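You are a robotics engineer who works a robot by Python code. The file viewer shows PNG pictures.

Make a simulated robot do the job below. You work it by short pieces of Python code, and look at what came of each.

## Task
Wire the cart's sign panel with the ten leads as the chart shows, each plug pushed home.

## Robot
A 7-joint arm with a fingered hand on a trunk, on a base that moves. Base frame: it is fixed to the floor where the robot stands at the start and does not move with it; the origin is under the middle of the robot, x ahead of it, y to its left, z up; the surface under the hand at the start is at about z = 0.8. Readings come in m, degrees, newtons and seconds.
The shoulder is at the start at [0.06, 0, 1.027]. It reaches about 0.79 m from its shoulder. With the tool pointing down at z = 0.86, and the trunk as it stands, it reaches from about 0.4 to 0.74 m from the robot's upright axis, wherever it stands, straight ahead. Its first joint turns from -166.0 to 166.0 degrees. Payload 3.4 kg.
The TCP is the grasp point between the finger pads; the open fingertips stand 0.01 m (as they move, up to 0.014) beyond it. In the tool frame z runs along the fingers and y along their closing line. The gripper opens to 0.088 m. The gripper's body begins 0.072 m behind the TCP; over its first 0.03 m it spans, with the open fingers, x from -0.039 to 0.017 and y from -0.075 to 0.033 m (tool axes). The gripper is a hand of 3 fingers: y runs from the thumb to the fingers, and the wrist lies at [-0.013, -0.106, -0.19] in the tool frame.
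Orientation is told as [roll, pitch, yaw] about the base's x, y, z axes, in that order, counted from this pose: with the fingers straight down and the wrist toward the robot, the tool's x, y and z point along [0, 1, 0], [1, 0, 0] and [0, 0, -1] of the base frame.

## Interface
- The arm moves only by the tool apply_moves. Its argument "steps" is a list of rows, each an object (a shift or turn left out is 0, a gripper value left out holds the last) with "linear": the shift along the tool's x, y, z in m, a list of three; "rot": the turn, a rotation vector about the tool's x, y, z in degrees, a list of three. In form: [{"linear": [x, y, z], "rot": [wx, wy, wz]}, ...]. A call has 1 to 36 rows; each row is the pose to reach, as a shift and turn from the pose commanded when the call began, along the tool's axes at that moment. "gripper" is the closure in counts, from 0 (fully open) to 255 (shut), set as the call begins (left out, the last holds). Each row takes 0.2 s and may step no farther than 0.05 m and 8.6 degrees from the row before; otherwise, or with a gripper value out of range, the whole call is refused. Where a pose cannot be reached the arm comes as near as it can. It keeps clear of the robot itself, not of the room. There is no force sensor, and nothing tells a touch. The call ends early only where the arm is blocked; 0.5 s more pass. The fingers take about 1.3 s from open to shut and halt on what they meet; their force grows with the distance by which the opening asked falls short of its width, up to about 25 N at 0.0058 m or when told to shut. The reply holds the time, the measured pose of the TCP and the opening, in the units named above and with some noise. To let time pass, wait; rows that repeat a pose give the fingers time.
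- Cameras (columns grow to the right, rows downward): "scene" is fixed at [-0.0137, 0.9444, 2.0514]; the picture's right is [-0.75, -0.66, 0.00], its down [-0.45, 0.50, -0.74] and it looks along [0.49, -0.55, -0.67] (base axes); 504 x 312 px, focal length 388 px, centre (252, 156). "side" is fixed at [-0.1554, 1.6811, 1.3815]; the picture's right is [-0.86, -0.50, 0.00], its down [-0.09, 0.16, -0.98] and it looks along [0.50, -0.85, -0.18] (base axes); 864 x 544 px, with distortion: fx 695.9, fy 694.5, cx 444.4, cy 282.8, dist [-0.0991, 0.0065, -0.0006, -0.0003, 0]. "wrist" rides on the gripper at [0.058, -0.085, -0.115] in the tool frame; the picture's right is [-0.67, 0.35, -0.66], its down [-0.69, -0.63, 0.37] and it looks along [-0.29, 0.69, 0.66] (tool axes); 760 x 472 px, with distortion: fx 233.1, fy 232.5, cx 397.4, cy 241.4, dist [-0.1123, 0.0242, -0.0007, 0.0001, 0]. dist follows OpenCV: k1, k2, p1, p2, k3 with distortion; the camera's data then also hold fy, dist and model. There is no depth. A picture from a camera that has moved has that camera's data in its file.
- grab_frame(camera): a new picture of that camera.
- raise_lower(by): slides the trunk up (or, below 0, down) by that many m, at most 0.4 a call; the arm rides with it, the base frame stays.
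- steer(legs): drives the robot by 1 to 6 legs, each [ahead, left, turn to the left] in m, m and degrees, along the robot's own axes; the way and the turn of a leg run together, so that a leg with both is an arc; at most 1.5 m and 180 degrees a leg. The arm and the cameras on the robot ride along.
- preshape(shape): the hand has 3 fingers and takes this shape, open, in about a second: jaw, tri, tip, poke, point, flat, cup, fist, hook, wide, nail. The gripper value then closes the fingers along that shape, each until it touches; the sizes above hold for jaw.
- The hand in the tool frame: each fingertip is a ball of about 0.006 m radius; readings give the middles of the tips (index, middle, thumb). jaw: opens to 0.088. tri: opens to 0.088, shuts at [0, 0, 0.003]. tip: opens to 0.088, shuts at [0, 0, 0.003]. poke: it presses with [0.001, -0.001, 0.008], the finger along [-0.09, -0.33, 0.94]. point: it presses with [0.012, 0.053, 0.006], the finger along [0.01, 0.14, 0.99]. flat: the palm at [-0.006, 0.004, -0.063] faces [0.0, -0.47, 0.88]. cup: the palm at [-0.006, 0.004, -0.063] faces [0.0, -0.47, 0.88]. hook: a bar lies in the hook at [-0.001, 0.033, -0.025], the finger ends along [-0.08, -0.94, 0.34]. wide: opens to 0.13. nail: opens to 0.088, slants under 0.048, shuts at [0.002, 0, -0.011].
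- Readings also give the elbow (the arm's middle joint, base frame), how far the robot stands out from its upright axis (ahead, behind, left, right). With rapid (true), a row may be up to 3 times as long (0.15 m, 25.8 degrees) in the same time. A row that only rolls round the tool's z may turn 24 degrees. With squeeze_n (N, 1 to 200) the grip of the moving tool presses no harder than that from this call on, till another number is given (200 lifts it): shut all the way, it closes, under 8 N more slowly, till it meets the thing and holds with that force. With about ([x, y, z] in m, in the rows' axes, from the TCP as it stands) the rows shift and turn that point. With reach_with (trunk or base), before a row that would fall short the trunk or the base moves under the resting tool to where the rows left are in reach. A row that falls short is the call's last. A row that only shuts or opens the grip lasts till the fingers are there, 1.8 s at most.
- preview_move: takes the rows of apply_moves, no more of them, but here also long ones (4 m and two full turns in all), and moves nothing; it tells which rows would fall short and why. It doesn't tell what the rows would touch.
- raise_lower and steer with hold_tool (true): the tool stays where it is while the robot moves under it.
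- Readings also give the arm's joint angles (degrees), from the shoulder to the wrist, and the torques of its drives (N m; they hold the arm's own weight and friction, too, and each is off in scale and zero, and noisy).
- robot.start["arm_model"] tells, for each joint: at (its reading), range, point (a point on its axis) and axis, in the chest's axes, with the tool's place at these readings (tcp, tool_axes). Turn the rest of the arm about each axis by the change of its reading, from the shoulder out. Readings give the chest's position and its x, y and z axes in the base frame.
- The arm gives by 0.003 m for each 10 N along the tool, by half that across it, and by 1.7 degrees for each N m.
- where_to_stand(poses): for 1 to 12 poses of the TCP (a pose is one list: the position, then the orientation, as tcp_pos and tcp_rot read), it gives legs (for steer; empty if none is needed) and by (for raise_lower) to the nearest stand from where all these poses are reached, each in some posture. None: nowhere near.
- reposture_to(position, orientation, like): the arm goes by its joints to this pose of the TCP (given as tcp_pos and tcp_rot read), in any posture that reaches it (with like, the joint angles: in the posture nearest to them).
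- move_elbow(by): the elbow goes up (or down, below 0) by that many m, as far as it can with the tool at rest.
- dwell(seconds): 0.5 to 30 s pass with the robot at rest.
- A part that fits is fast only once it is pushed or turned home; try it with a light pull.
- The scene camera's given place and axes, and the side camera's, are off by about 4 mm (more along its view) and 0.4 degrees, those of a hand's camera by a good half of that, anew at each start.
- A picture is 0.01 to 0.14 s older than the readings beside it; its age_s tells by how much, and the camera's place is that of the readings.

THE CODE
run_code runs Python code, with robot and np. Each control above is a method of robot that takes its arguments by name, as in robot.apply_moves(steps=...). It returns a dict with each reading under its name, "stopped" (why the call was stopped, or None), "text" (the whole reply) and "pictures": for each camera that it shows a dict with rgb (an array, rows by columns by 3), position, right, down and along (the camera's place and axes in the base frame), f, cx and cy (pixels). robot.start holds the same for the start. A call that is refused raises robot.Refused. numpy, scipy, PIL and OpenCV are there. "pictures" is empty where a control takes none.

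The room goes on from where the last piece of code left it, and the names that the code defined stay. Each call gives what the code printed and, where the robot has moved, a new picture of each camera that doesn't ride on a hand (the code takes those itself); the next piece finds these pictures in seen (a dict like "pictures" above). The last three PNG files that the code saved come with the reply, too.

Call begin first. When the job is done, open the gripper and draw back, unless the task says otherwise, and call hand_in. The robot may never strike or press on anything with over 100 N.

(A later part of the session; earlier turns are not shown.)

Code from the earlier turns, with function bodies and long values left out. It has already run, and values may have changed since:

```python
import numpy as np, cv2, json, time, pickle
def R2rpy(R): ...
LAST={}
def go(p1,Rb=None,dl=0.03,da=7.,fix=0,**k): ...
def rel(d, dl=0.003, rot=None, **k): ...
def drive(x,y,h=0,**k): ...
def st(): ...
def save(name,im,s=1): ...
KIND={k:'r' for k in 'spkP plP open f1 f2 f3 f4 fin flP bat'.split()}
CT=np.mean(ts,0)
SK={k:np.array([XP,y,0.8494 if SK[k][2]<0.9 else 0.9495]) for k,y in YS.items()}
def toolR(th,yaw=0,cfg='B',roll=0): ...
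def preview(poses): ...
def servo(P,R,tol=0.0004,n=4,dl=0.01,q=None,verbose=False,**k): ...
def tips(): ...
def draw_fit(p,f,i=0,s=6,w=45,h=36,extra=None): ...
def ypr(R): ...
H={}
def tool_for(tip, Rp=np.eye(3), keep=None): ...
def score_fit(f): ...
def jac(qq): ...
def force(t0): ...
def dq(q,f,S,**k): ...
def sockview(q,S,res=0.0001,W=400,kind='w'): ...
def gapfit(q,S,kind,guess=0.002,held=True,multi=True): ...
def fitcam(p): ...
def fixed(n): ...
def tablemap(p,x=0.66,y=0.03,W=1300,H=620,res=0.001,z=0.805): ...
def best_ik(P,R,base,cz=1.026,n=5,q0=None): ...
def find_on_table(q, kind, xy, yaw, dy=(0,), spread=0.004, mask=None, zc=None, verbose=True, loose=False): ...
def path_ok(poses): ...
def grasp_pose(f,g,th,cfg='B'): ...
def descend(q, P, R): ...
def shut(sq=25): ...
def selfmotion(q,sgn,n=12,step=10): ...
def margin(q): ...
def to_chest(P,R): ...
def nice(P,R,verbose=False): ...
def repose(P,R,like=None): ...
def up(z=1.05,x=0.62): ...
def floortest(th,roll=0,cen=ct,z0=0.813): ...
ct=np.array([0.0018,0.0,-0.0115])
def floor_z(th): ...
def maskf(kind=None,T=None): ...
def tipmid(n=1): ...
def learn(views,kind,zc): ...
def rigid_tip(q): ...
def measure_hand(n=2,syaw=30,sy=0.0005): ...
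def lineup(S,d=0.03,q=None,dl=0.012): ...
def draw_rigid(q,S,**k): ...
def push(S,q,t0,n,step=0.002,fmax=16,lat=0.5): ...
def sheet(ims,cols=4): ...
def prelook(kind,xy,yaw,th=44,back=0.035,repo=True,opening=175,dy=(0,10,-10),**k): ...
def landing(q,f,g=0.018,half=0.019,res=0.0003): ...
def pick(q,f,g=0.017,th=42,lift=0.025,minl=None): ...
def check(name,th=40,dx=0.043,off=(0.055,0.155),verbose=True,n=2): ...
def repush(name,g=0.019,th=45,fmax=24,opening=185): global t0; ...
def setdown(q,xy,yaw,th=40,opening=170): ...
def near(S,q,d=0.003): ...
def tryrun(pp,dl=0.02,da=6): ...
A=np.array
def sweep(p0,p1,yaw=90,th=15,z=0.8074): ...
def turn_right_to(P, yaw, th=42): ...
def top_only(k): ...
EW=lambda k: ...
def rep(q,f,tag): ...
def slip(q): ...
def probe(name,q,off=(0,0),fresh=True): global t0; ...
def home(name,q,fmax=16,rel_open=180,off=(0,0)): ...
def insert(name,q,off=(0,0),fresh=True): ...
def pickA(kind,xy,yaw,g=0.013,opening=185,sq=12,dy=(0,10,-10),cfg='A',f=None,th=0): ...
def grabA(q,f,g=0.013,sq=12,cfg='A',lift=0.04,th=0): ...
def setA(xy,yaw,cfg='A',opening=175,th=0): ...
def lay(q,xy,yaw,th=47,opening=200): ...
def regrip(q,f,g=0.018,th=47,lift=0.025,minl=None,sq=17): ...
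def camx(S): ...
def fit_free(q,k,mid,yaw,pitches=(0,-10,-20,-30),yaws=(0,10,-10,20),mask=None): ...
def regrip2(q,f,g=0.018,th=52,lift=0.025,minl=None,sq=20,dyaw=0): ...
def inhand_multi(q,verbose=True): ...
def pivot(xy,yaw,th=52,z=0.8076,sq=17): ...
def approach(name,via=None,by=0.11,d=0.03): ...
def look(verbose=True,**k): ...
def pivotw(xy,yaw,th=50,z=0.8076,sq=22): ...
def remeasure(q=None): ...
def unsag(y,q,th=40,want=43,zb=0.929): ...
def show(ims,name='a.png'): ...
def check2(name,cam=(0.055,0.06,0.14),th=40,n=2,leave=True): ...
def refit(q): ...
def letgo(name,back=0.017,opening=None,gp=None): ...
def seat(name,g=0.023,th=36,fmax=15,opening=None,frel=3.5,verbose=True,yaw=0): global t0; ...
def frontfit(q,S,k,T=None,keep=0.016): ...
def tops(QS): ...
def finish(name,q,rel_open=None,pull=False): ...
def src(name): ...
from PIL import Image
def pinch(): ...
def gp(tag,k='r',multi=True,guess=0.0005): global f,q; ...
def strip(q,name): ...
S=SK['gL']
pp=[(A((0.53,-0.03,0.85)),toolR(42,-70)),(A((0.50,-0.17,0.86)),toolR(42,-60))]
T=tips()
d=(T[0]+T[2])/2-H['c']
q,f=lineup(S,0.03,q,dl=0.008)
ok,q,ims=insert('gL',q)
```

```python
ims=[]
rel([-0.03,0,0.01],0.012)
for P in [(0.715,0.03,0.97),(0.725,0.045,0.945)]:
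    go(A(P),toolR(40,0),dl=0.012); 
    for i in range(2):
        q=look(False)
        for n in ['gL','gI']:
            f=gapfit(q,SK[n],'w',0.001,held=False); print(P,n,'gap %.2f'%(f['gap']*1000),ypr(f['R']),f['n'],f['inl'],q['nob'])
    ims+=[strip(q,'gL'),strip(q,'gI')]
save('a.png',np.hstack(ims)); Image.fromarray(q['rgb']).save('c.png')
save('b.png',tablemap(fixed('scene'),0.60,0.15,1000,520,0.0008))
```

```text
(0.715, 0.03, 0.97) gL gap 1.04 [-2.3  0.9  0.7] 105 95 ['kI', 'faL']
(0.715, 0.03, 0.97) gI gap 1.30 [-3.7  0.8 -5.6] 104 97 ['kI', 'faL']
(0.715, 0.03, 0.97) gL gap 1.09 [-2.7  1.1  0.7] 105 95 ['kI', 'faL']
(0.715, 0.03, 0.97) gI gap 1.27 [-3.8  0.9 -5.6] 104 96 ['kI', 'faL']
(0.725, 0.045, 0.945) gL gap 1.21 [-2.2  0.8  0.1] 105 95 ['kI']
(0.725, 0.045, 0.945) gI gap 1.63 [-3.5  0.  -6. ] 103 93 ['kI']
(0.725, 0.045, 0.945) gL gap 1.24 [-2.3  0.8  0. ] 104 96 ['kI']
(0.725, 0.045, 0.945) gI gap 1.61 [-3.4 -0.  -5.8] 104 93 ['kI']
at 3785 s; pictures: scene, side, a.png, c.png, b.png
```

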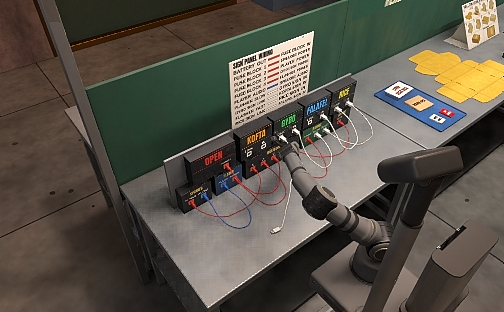

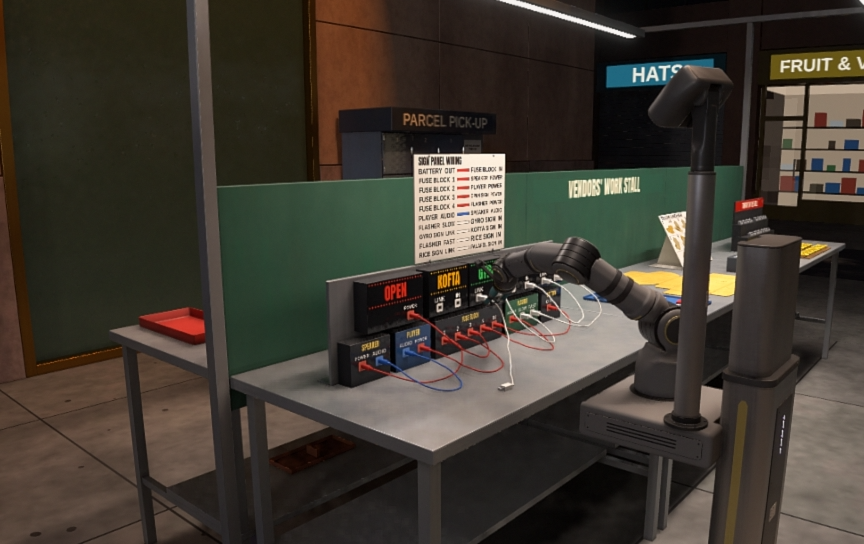

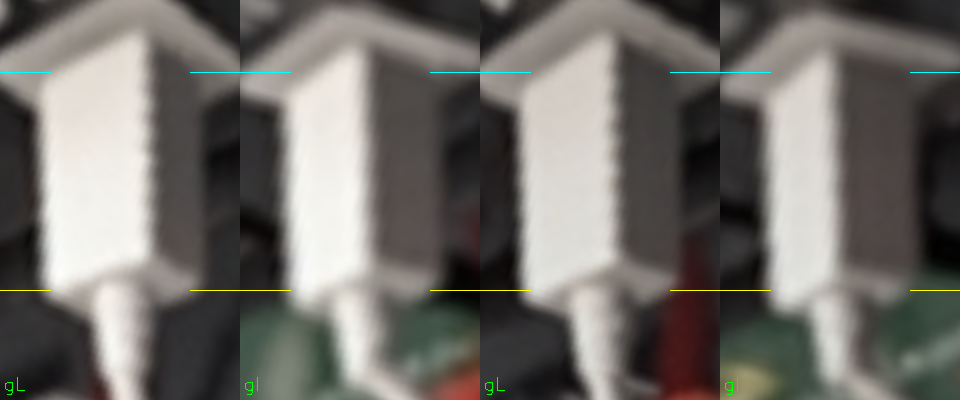

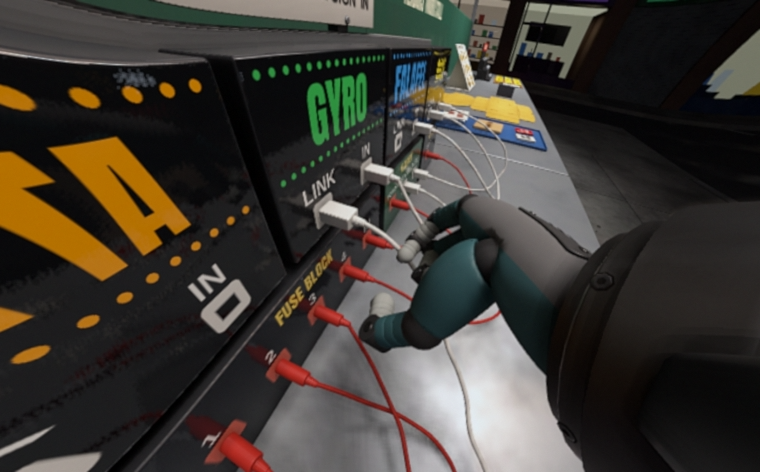

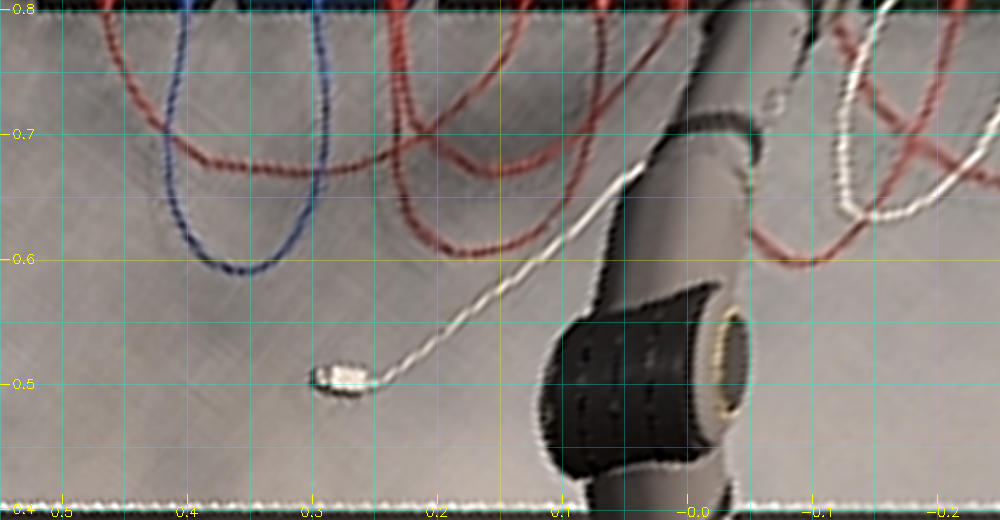

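```python
go(A((0.66,0.05,1.0)),toolR(40,0),dl=0.015); up(1.05,0.60)
drive(-0.02,0.31); st()
xy=(0.503,0.272); yaw=88
R=toolR(42,yaw); P=A([xy[0],xy[1],0.807])-R@ct; print(nice(P,R,True))
q,f=prelook('w',xy,yaw,42,opening=175)
print(f['mid'],f['yaw'],f['n'],f['inl'])
save('a.png',landing(q,f,0.019,0.019)); Image.fromarray(q['rgb']).save('c.png')
```

```text
t 3790.8 tcpT [0.4808 0.2293 1.0504] rpyT [ 40.1   0.1 -89.7] w 0.0286 q [-91.4, 40.0, -109.4, 114.7, 9.5, 35.6, 90.8] base [-0.023  0.308  0.05 ] chestz 0.9912
[(29, array([ 41.,  41.,  19., 107.,  78.,  37., -79.])), (27, array([ 60.,  50.,  43., 107.,  56.,  24., -68.])), (25, array([ 67.,  56.,  52., 107.,  38.,  19., -55.]))]
[ 41.1038  41.3501  19.474  107.2362  77.6997  36.8189 -78.9894]
loc ['kL', 'kI'] rms 0.00 dP [0.3 0.6 0.3] dR [ 0.01 -0.02  0.03]
t 3797.9 tcpT [0.4818 0.2731 0.8253] rpyT [41.8 -0.4 -2.1] w 0.0279 q [42.4, 33.8, 18.2, 112.9, 77.3, 39.8, -77.6] base [-0.023  0.308  0.05 ] chestz 0.991
 on table: mid [0.501  0.2742 0.8052] ypr [81.9 -0.2  0.4] n 114 109 rms 0.19
[0.501  0.2742 0.8052] 81.9 114 109
at 3798 s; pictures: scene, side, a.png, c.png
```

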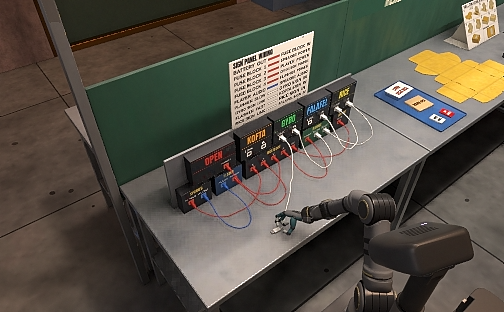

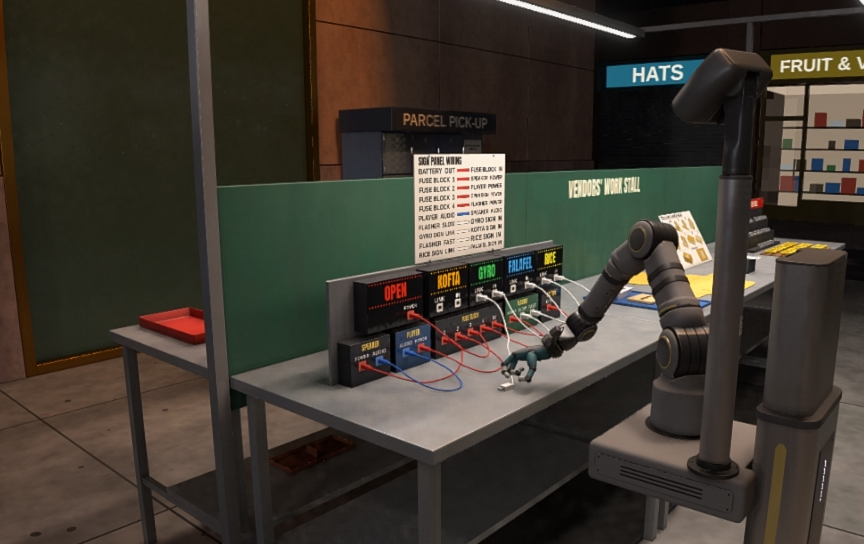

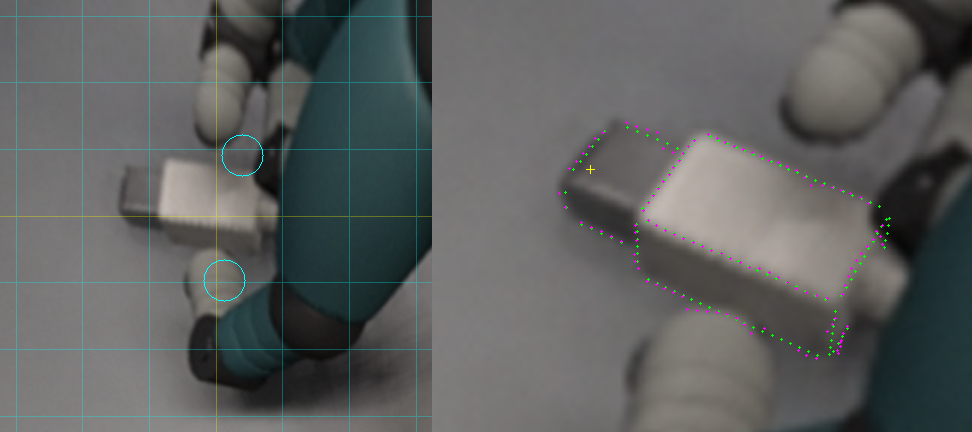

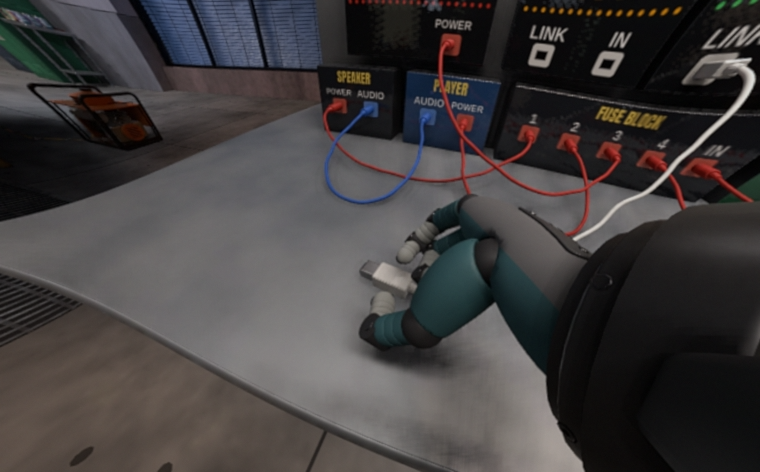

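```python
q,f,ims=pick(q,f,g=0.019,th=42,minl=70); st(); show(ims); Image.fromarray(q['rgb']).save('c.png')
S=SK['kI']; print('needed rpy',R2rpy(tool_for(S)[1]).round(1),'cam',camx(S))
for pp in [[(A((0.53,0.23,0.86)),toolR(42,55)),(A((0.58,0.17,0.90)),toolR(42,20)),(A((0.63,0.12,0.95)),toolR(42,0))]]:
    print(preview(pp)[:260])
```

```text
at grasp, off by [1.1 0.  0.9] 2
 on table: mid [0.5038 0.2743 0.8054] ypr [69.  -3.4 -0.9] n 99 75 rms 0.33
 plug tip [0.5047 0.2994 0.8384] ypr [ 79.5 -14.1  -0.6] grip [  1.6  -0.3 -10.8] n 100 90 rms 0.22 dil -0.02
 width 0.0119 tips [  2.4  10.5 -10.1   2.  -14.7 -12. ] pinch in plug frame [-18.7   1.8   0.6]
t 3809.9 tcpT [0.5004 0.2756 0.8215] rpyT [42.1  0.  -8. ] w 0.0119 q [41.7, 34.6, 19.8, 113.1, 84.6, 34.3, -79.2] base [-0.023  0.308  0.05 ] chestz 0.991
needed rpy [ 28.    1.2 -87.8] cam 0.021742602548856182
every row is in reach
fingertips at the last pose, as now bent (base frame): [[0.634, -0.003, 0.959], [0.604, 0.015, 0.982], [0.637, 0.022, 0.96]]
at 3810 s; pictures: scene, side, a.png, c.png
```

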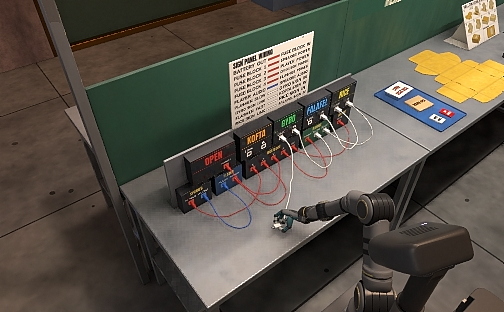

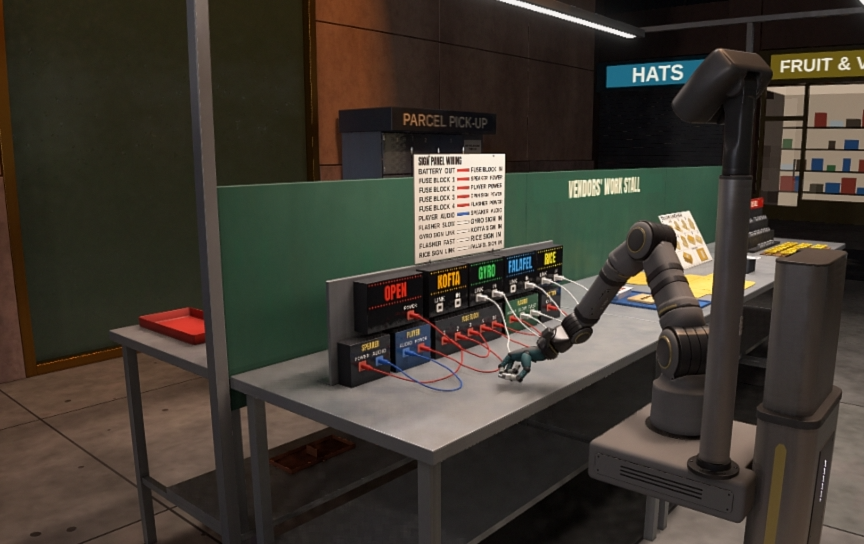

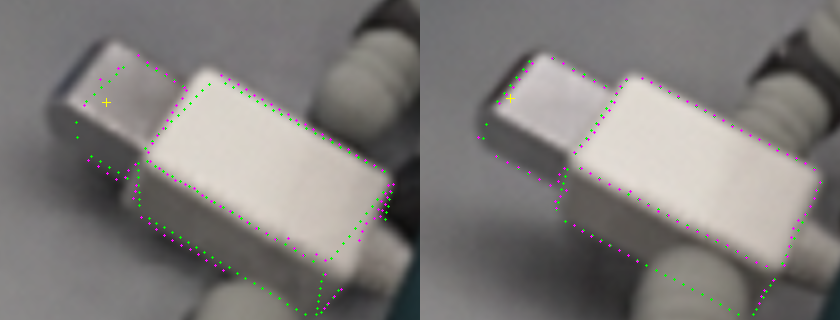

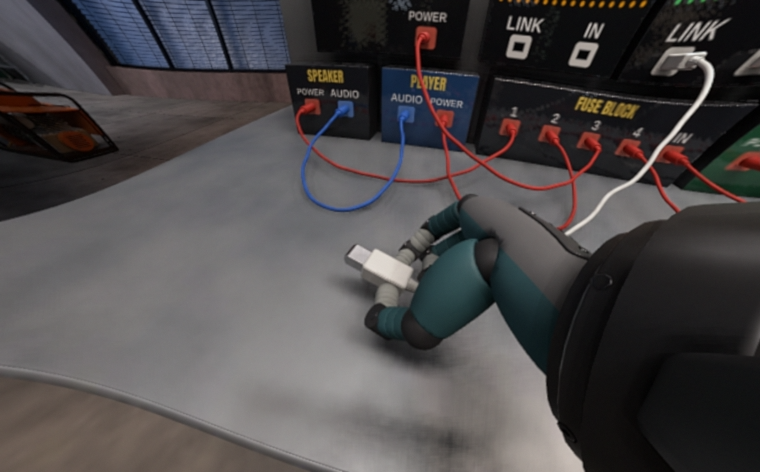

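```python
ok=tryrun([(A((0.52,0.18,0.825)),toolR(42,72))],dl=0.012,da=4); st()
q,f=remeasure(); ims=[draw_fit(f['p'],f,s=5,w=42,h=32)]
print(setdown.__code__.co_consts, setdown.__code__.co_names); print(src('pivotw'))
show(ims); Image.fromarray(q['rgb']).save('c.png')
save('b.png',tablemap(fixed('scene'),0.60,0.15,1000,520,0.0008))
```

```text
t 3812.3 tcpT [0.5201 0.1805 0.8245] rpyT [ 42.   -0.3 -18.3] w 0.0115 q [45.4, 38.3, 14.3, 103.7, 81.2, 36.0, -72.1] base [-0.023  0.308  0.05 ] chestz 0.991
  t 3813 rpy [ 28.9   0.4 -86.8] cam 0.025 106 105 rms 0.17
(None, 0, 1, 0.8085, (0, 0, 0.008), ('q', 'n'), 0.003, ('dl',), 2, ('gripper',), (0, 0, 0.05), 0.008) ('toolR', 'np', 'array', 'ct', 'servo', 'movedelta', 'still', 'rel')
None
at 3813 s; pictures: scene, side, a.png, c.png, b.png
```

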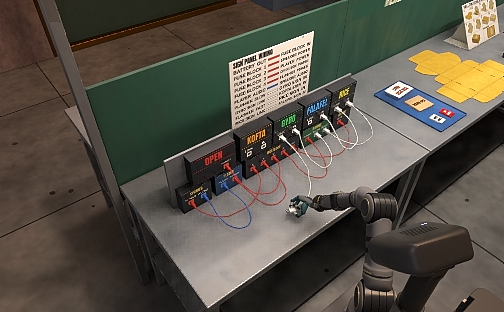

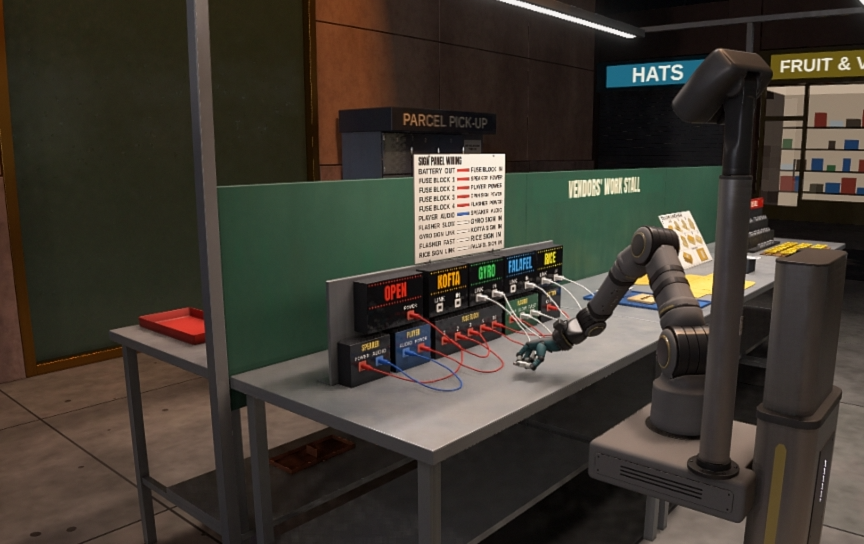

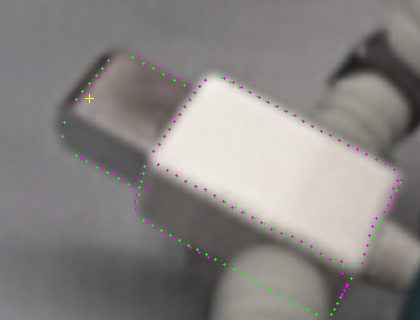

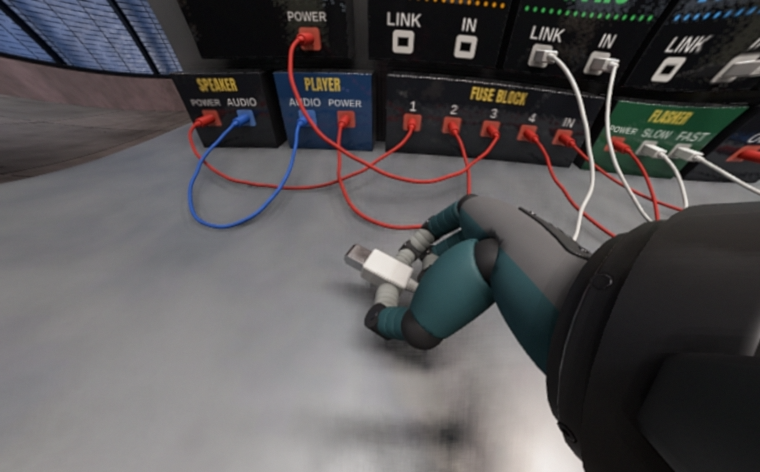

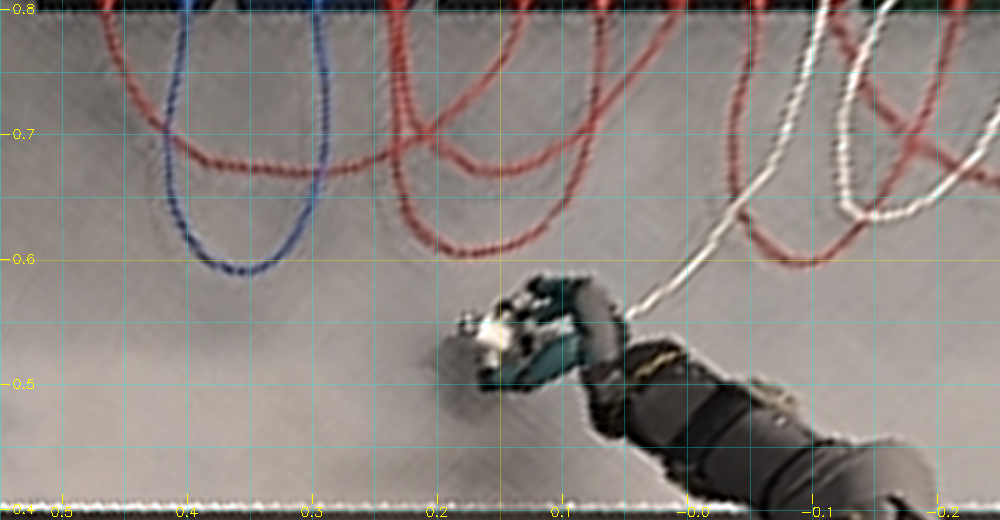

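```python
R=toolR(31,72); q=servo(A((0.52,0.175,0.83))-R@ct,R,q=q,n=1,dl=0.006)
setdown(q,(0.52,0.175),72,31,170); st()
xy=(0.522,0.181); yaw=70
q,f=prelook('w',xy,yaw,41,opening=175,repo=False)
print(f['mid'],f['yaw'],f['n'],f['inl'])
save('a.png',landing(q,f,0.019,0.019)); Image.fromarray(q['rgb']).save('c.png')
```

```text
t 3819.8 tcpT [0.5201 0.1787 0.8471] rpyT [ 30.9   0.  -17.8] w 0.0288 q [38.5, 30.6, 10.5, 105.1, 71.4, 28.9, -62.9] base [-0.023  0.308  0.05 ] chestz 0.991
loc ['kL', 'kI'] rms 0.01 dP [-0.5 -0.2 -0.4] dR [-0.05  0.02 -0.01]
t 3821.2 tcpT [0.5041 0.1876 0.8237] rpyT [ 41.1  -0.3 -20. ] w 0.0275 q [46.5, 34.6, 15.4, 110.4, 86.8, 33.7, -77.3] base [-0.023  0.308  0.05 ] chestz 0.991
 on table: mid [0.5208 0.1795 0.8053] ypr [68.6  0.6  0.3] n 104 97 rms 0.23
[0.5208 0.1795 0.8053] 68.6 104 97
at 3821 s; pictures: scene, side, a.png, c.png
```

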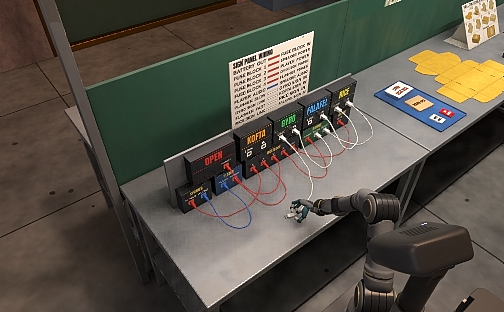

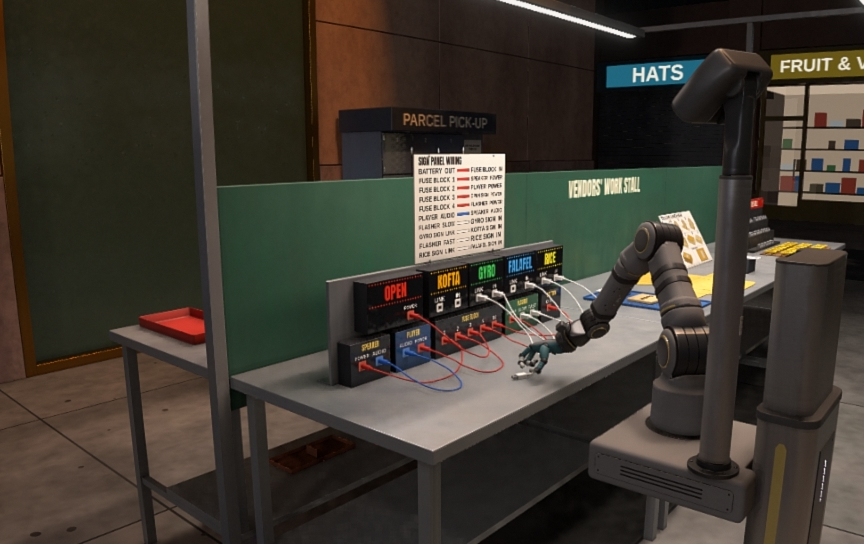

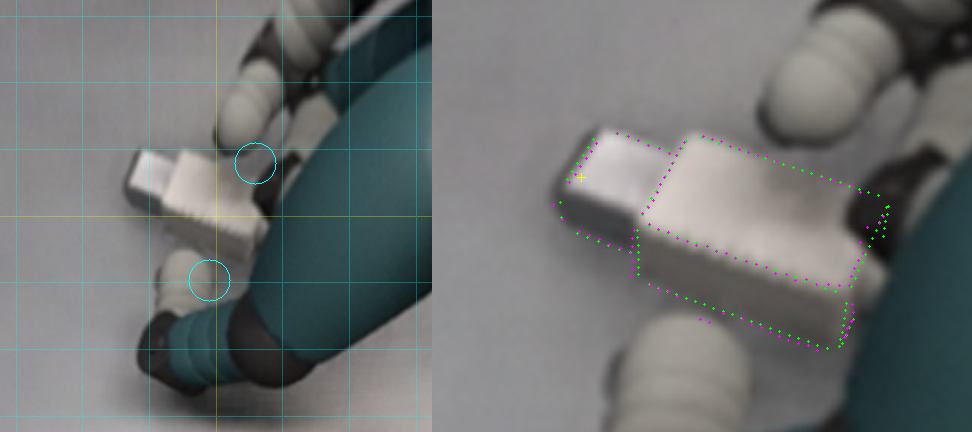

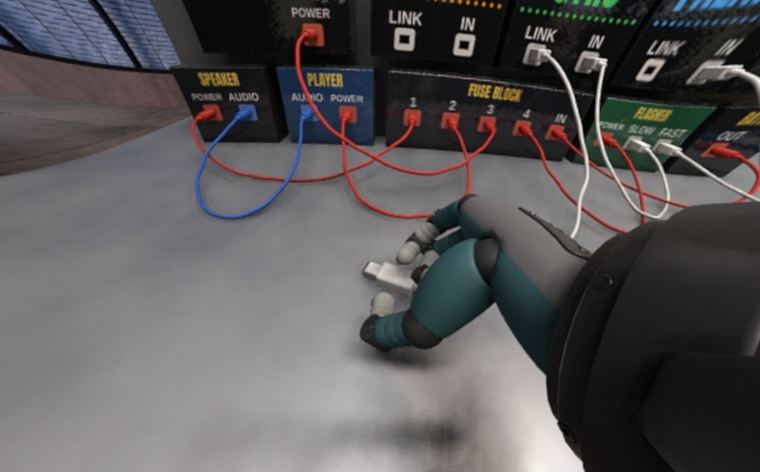

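```python
q,f,ims=pick(q,f,g=0.019,th=40,minl=70); st(); show(ims); Image.fromarray(q['rgb']).save('c.png')
print('needed rpy',R2rpy(tool_for(S)[1]).round(1),'cam',camx(S))
pp=[(A((0.55,0.16,0.86)),toolR(40,45)),(A((0.60,0.13,0.91)),toolR(40,15)),(A((0.64,0.11,0.95)),toolR(40,0))]
print(preview(pp)[:260])
```

```text
at grasp, off by [-0.2 -0.   0.7] 1
 on table: mid [0.5234 0.1812 0.8049] ypr [59.4 -5.4 -1.5] n 100 87 rms 0.24
 plug tip [0.5336 0.2044 0.8351] ypr [64.  -8.2  2.1] grip [  2.6  -0.3 -10.3] n 104 96 rms 0.22 dil 0.01
 width 0.0126 tips [  3.2  10.9 -10.    2.1 -14.1 -12.1] pinch in plug frame [-19.5   1.3   0.6]
t 3833.3 tcpT [0.5225 0.1805 0.821 ] rpyT [ 39.9   0.1 -21.4] w 0.0126 q [44.3, 37.0, 14.8, 106.0, 85.3, 31.2, -74.2] base [-0.023  0.308  0.05 ] chestz 0.9918
needed rpy [ 31.5  -1.3 -85.4] cam 0.03370660813587223
every row is in reach
fingertips at the last pose, as now bent (base frame): [[0.643, -0.015, 0.96], [0.613, 0.003, 0.983], [0.645, 0.01, 0.961]]
at 3833 s; pictures: scene, side, a.png, c.png
```

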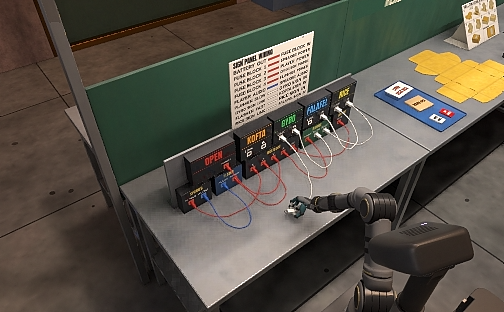

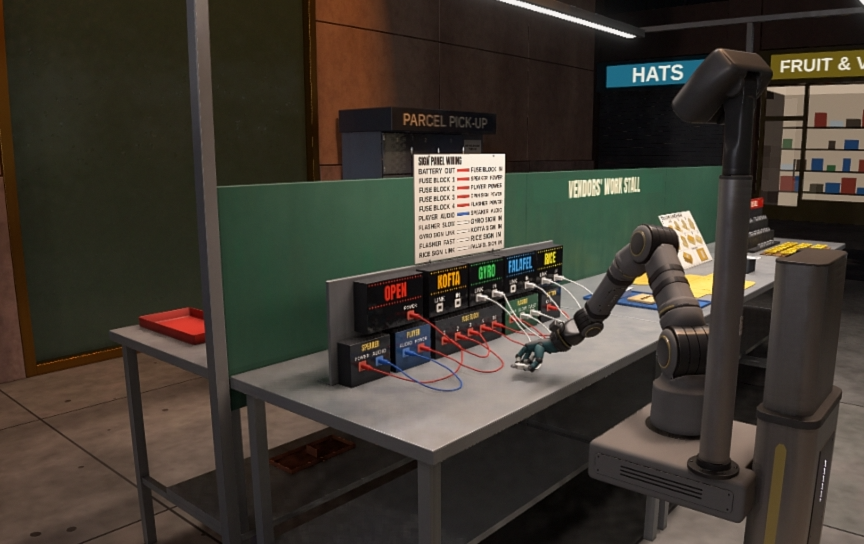

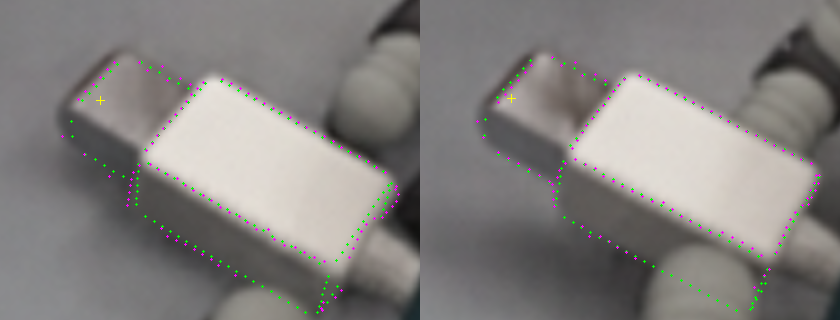

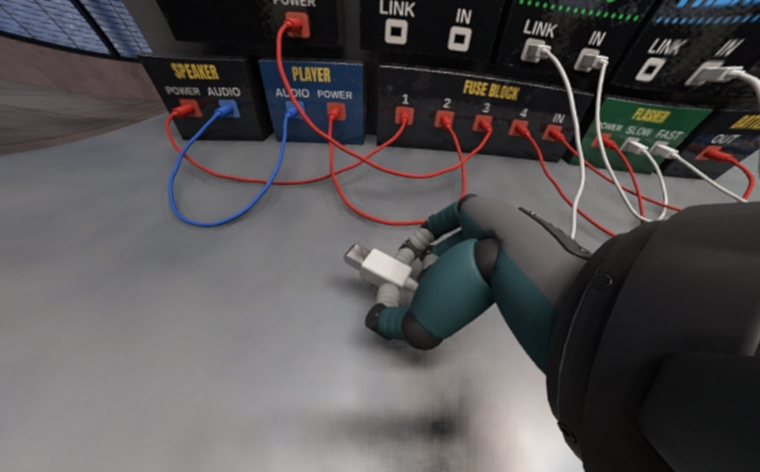

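```python
ok=tryrun(pp,dl=0.012,da=4); print(ok,LAST['gripper_width']); st()
q,f=remeasure(); ims=[draw_fit(f['p'],f,s=5,w=42,h=32)]
if ok:
    drive(0.04,0.24,hold_tool=True); st()
    ok=tryrun([(A((0.68,0.10,0.955)),toolR(38,0))],dl=0.012)
    drive(0.10,0.22,hold_tool=True); st()
    q,f=remeasure(); ims.append(draw_fit(f['p'],f,s=5,w=42,h=32))
show(ims); Image.fromarray(q['rgb']).save('c.png')
```

```text
True 0.0117
t 3838.8 tcpT [0.6389 0.1086 0.9505] rpyT [ 39.9   0.4 -90.1] w 0.0117 q [-12.0, 40.9, -34.8, 77.2, 157.8, -27.5, -67.0] base [-0.023  0.308  0.05 ] chestz 0.9926
  t 3839 rpy [ 30.2  -2.2 -87.5] cam 0.028 112 112 rms 0.17
t 3841.7 tcpT [0.6381 0.1094 0.9501] rpyT [ 40.    0.3 -90.3] w 0.0117 q [-36.0, 29.3, -48.8, 100.3, 144.6, -25.6, -49.4] base [0.042 0.238 0.25 ] chestz 0.9928
t 3845.2 tcpT [0.6819 0.1003 0.9543] rpyT [ 38.1   0.  -90. ] w 0.0117 q [-33.1, 22.8, -41.1, 103.4, 134.1, -30.8, -43.6] base [ 0.095  0.223 -0.25 ] chestz 0.9933
  t 3845 rpy [ 30.5  -2.7 -87.2] cam 0.029 110 107 rms 0.18
at 3845 s; pictures: scene, side, a.png, c.png
```

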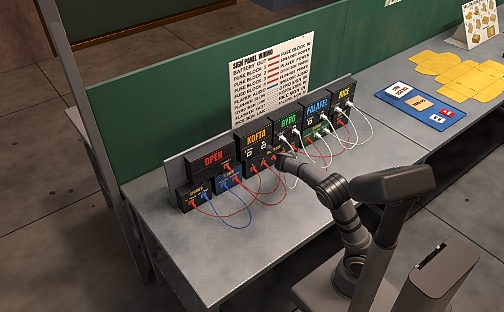

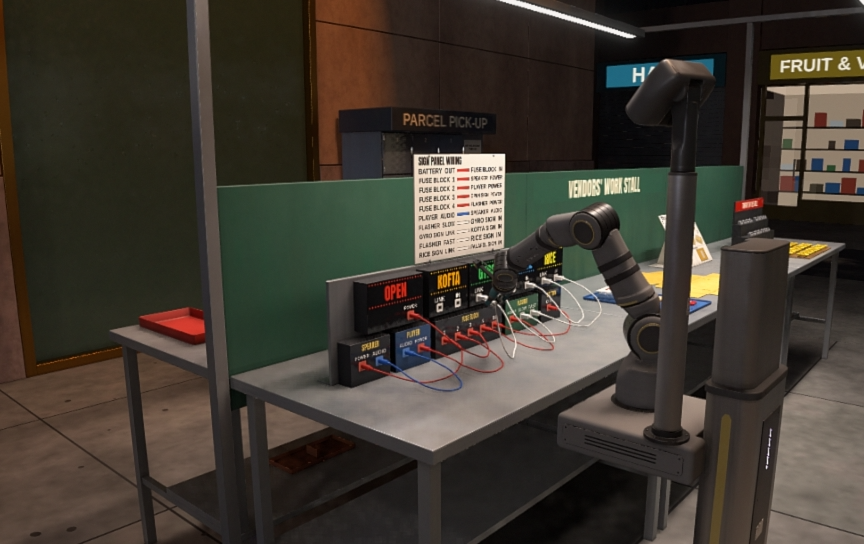

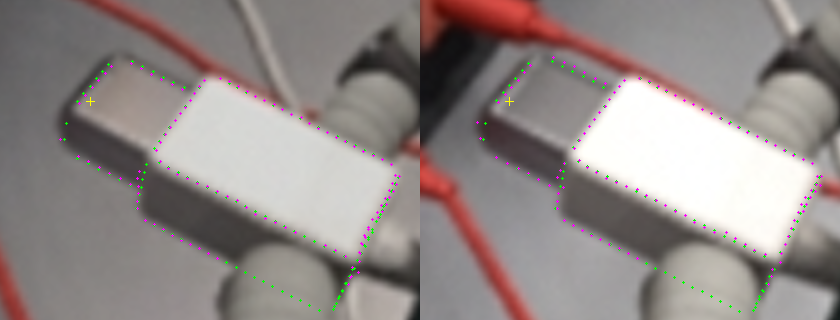

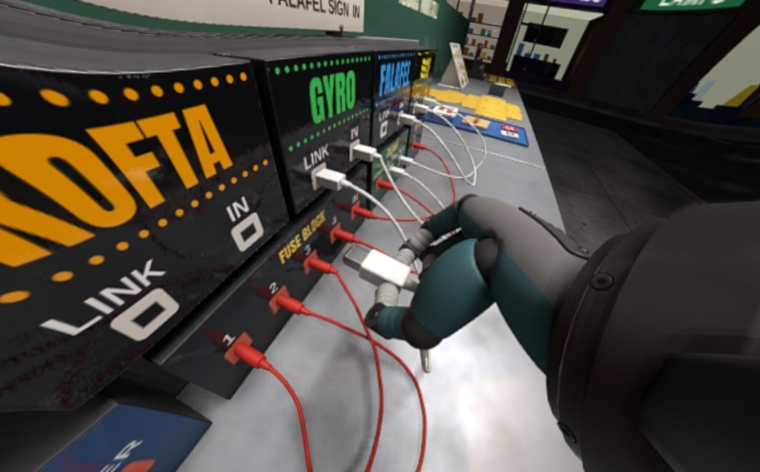

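```python
P1,R1=tool_for(S-[0.05,0,0]); P2,R2=tool_for(S+[0.016,0,0]); print(preview([(P1,R1),(P2,R2)])[:250]); print('cam at end',P2+R2@CT)
q,f=lineup(S,0.065,q); print('cam',camx(S),LAST['gripper_width']); ims=[draw_fit(f['p'],f,s=5,w=42,h=32),sockview(q,S,W=320,kind='w')]
q,f=lineup(S,0.03,q,dl=0.008); print('cam',camx(S),q['nob']); ims+=[draw_fit(f['p'],f,s=5,w=42,h=32)]
T=tips(); d=(T[0]+T[2])/2-H['c']; print('pinch',(H['R'].T@d*1000).round(1))
st(); show(ims); Image.fromarray(q['rgb']).save('c.png')
```

```text
every row is in reach
fingertips at the last pose, as now bent (base frame): [[0.789, -0.054, 0.951], [0.763, -0.036, 0.979], [0.791, -0.028, 0.951]]
cam at end [0.7756 0.1895 1.0626]
 plug tip [0.7358 0.0997 0.9499] ypr [ 0.2 -0.2  1.1] grip [  2.3  -0.6 -10.4] n 116 107 rms 0.19 dil -0.01
 tilt 30.5 rpy [ 30.3  -3.8 -87.5] tips [ 0.0032  0.0109 -0.01    0.0021 -0.0141 -0.0121]
cam 0.028617151068588198 0.0117
 plug tip [0.77   0.0998 0.9503] ypr [ 0.6 -0.1  0.1] grip [  2.5  -0.8 -10.8] n 102 82 rms 0.29 dil 0.07
 tilt 30.2 rpy [ 30.1  -3.8 -88.1] tips [ 0.0032  0.0109 -0.01    0.0021 -0.0141 -0.0121]
cam 0.027155635857722404 ['kL', 'kI']
pinch [-19.6   0.9   0.4]
t 3849.9 tcpT [0.74   0.0978 0.9392] rpyT [ 30.4  -3.9 -87.4] w 0.0117 q [-19.3, 37.1, -29.3, 81.0, 144.7, -39.5, -61.1] base [ 0.095  0.223 -0.25 ] chestz 0.9933
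at 3850 s; pictures: scene, side, a.png, c.png
```

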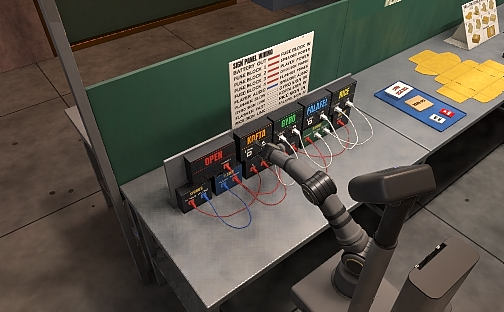

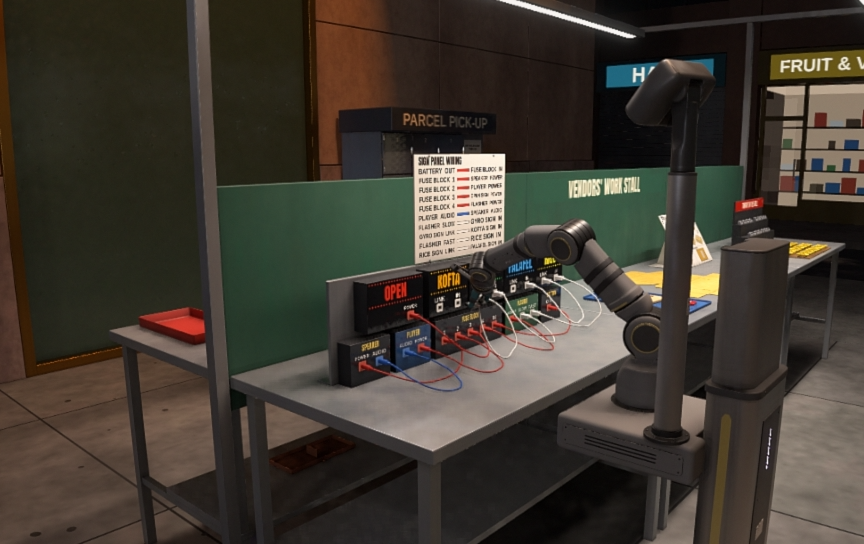

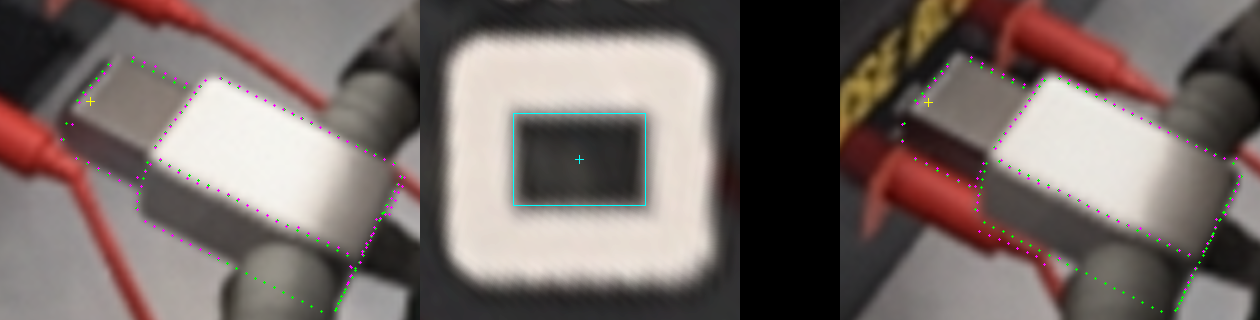

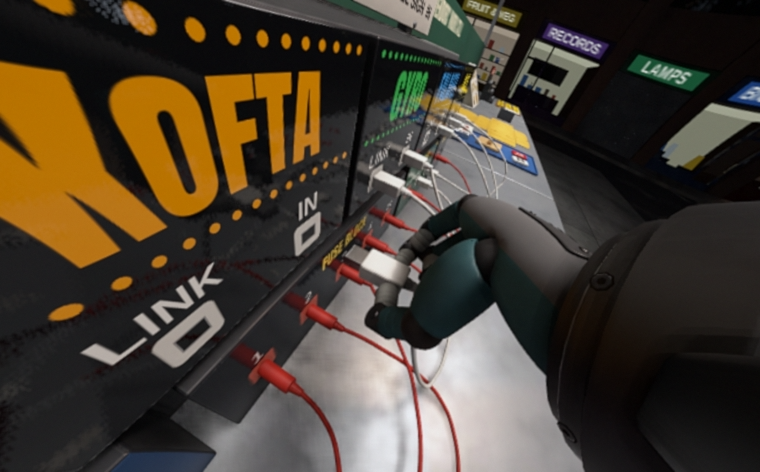

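```python
ok,q,ims=insert('kI',q); st(); show(ims); Image.fromarray(q['rgb']).save('c.png')
```

```text
refit: side 0.01, along sight 0.35 82
 near [-4.1  0.   0.1] ['kL']
 probe (-1.4 0.1 0.3):-0 (-0.0 -0.1 -1.0):1 (1.0 -0.3 -0.9):1 (2.0 -0.7 0.7):1 (1.4 -2.9 0.4):5 (3.4 -2.3 -0.7):3 | slip [ 1.5  0.9 -0.2] [-0.5  1.4  5.7] 74 ['kL']
 depth:force 5.1:4 6.4:7 7.4:5 9.0:10 10.7:12 14.0:8 14.4:12 15.4:14 17.3:16 lat [-0.2  1.1] [16.3 -2.4  2.3]
 gap 0.42 [ 0.5 -1.4  0.7] 79 61
 last push [16, 18] released: gap 0.43 [-0.4  0.6  1.2] 102 87 ['kL']
kI gap [1.32, 1.3] [-0.6 -0.3 -1.1] 105 97 []
HOME
t 3896.7 tcpT [0.7579 0.0342 0.9846] rpyT [ 40.1  -0.4 -90.3] w 0.0289 q [-2.2, 34.0, -16.8, 76.4, 138.5, -35.2, -57.6] base [ 0.095  0.223 -0.25 ] chestz 0.9923
at 3897 s; pictures: scene, side, a.png, c.png
```

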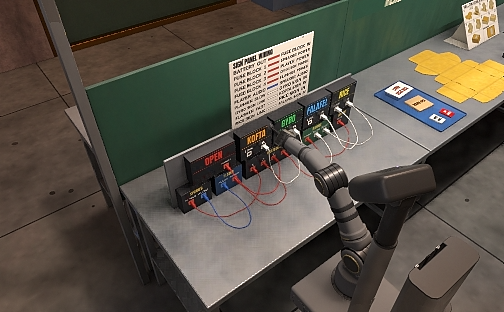

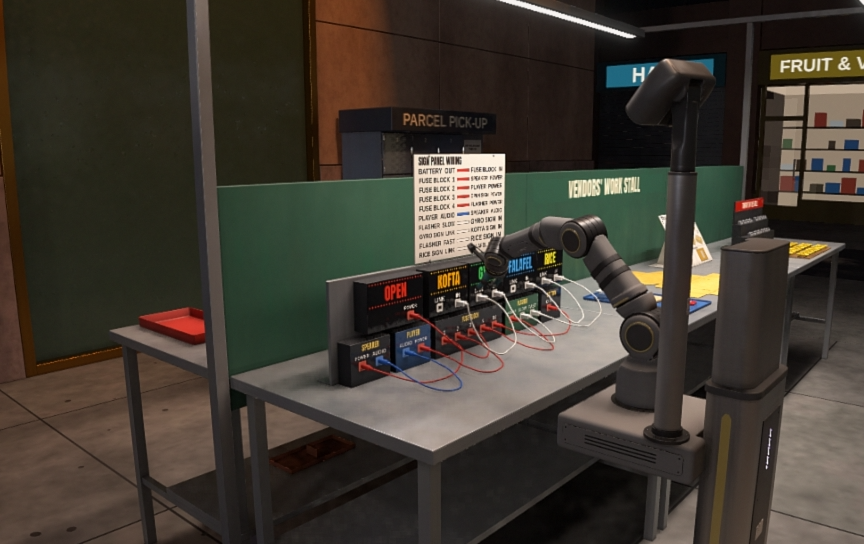

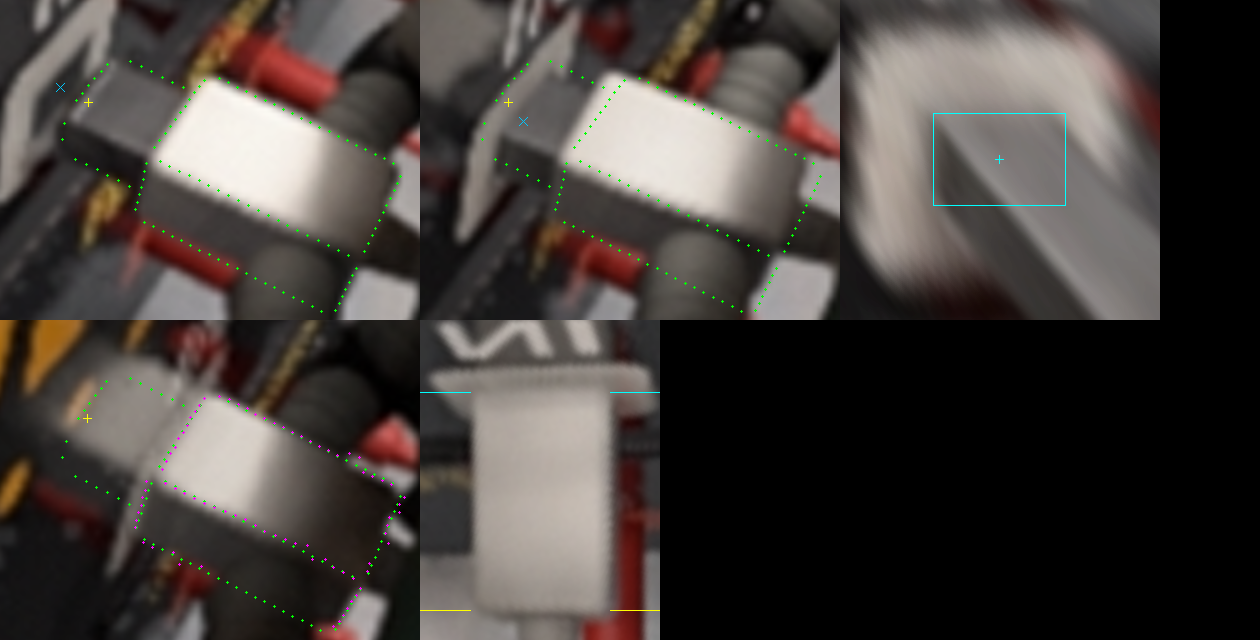

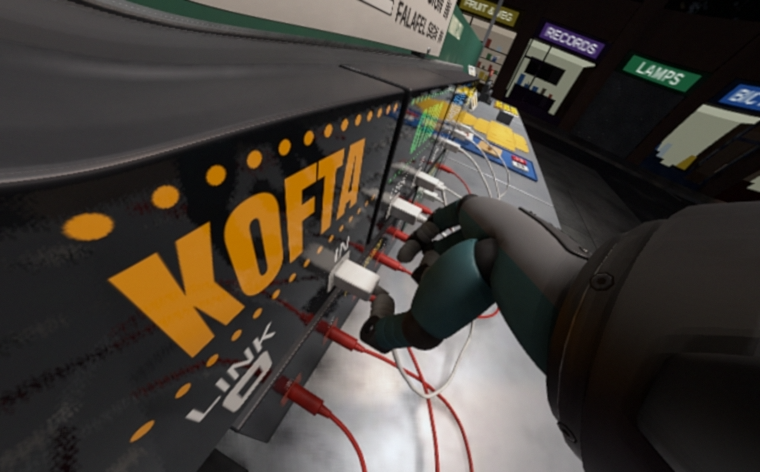

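```python
go(A((0.71,0.05,1.0)),toolR(40,0),dl=0.012)
go(A((0.71,0.11,1.0)),toolR(40,0),dl=0.015)
names=['spkP','spkA','plA','open','plP','f1','kI','f2','f3','gL','f4','gI','fin','flP','flS','flF','faI','rL','rI','bat']
print({n:SK[n].round(3).tolist() for n in names})
RES={n:[] for n in names}; STR={}; VIEWS=[]
def survey():
    for i in range(2):
        q=look(False)
        for n in names:
            dy=q['position'][1]-SK[n][1]
            if 0.0<dy<0.16:
                f=gapfit(q,SK[n],KIND[n],0.001,held=False)
                RES[n].append((round(f['gap']*1000,1),f['inl'],len(q['nob'])))
                sc=abs(dy-0.06)
                if n not in STR or sc<STR[n][0]: STR[n]=(sc,strip(q,n))
    VIEWS.append(q); print('view y %.2f'%q['position'][1],q['nob'],'tcp',q['tcp'].round(3))
for yb in [0.56,0.44,0.32]:
    drive(0.09,yb); go(A((0.715,yb-0.11,0.99)),toolR(40,0),dl=0.012); survey()
for n in names:
    if RES[n]: print(n,RES[n])
Image.fromarray(np.vstack([np.hstack([v['rgb'] for v in VIEWS[:2]])])).save('c.png')
save('a.png',np.hstack([STR[n][1] for n in names if n in STR]))
```

```text
{'spkP': [0.801, 0.48, 0.849], 'spkA': [0.801, 0.419, 0.849], 'plA': [0.801, 0.319, 0.849], 'open': [0.801, 0.299, 0.95], 'plP': [0.801, 0.259, 0.849], 'f1': [0.801, 0.16, 0.849], 'kI': [0.801, 0.099, 0.95], 'f2': [0.801, 0.099, 0.849], 'f3': [0.801, 0.039, 0.849], 'gL': [0.801, -0.001, 0.95], 'f4': [0.801, -0.021, 0.849], 'gI': [0.801, -0.081, 0.95], 'fin': [0.801, -0.081, 0.849], 'flP': [0.801, -0.176, 0.849], 'flS': [0.801, -0.236, 0.849], 'flF': [0.801, -0.296, 0.849], 'faI': [0.801, -0.262, 0.95], 'rL': [0.801, -0.362, 0.95], 'rI': [0.801, -0.442, 0.95], 'bat': [0.801, -0.401, 0.849]}
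view y 0.53 [] tcp [0.715 0.449 0.991]
view y 0.42 ['kL'] tcp [0.717 0.331 0.99 ]
view y 0.29 ['kL'] tcp [0.717 0.208 0.991]
spkP [(np.float64(1.1), 52, 0), (np.float64(1.1), 55, 0)]
spkA [(np.float64(0.6), 51, 0), (np.float64(0.7), 52, 0)]
plA [(np.float64(-0.5), 53, 1), (np.float64(-0.6), 57, 1)]
open [(np.float64(0.3), 50, 1), (np.float64(0.4), 51, 1)]
plP [(np.float64(-3.3), 17, 1), (np.float64(-2.8), 17, 1), (np.float64(6.1), 43, 1), (np.float64(-1.1), 17, 1)]
f1 [(np.float64(5.5), 41, 1), (np.float64(-3.3), 17, 1)]
at 3909 s; pictures: scene, side, c.png, a.png
```

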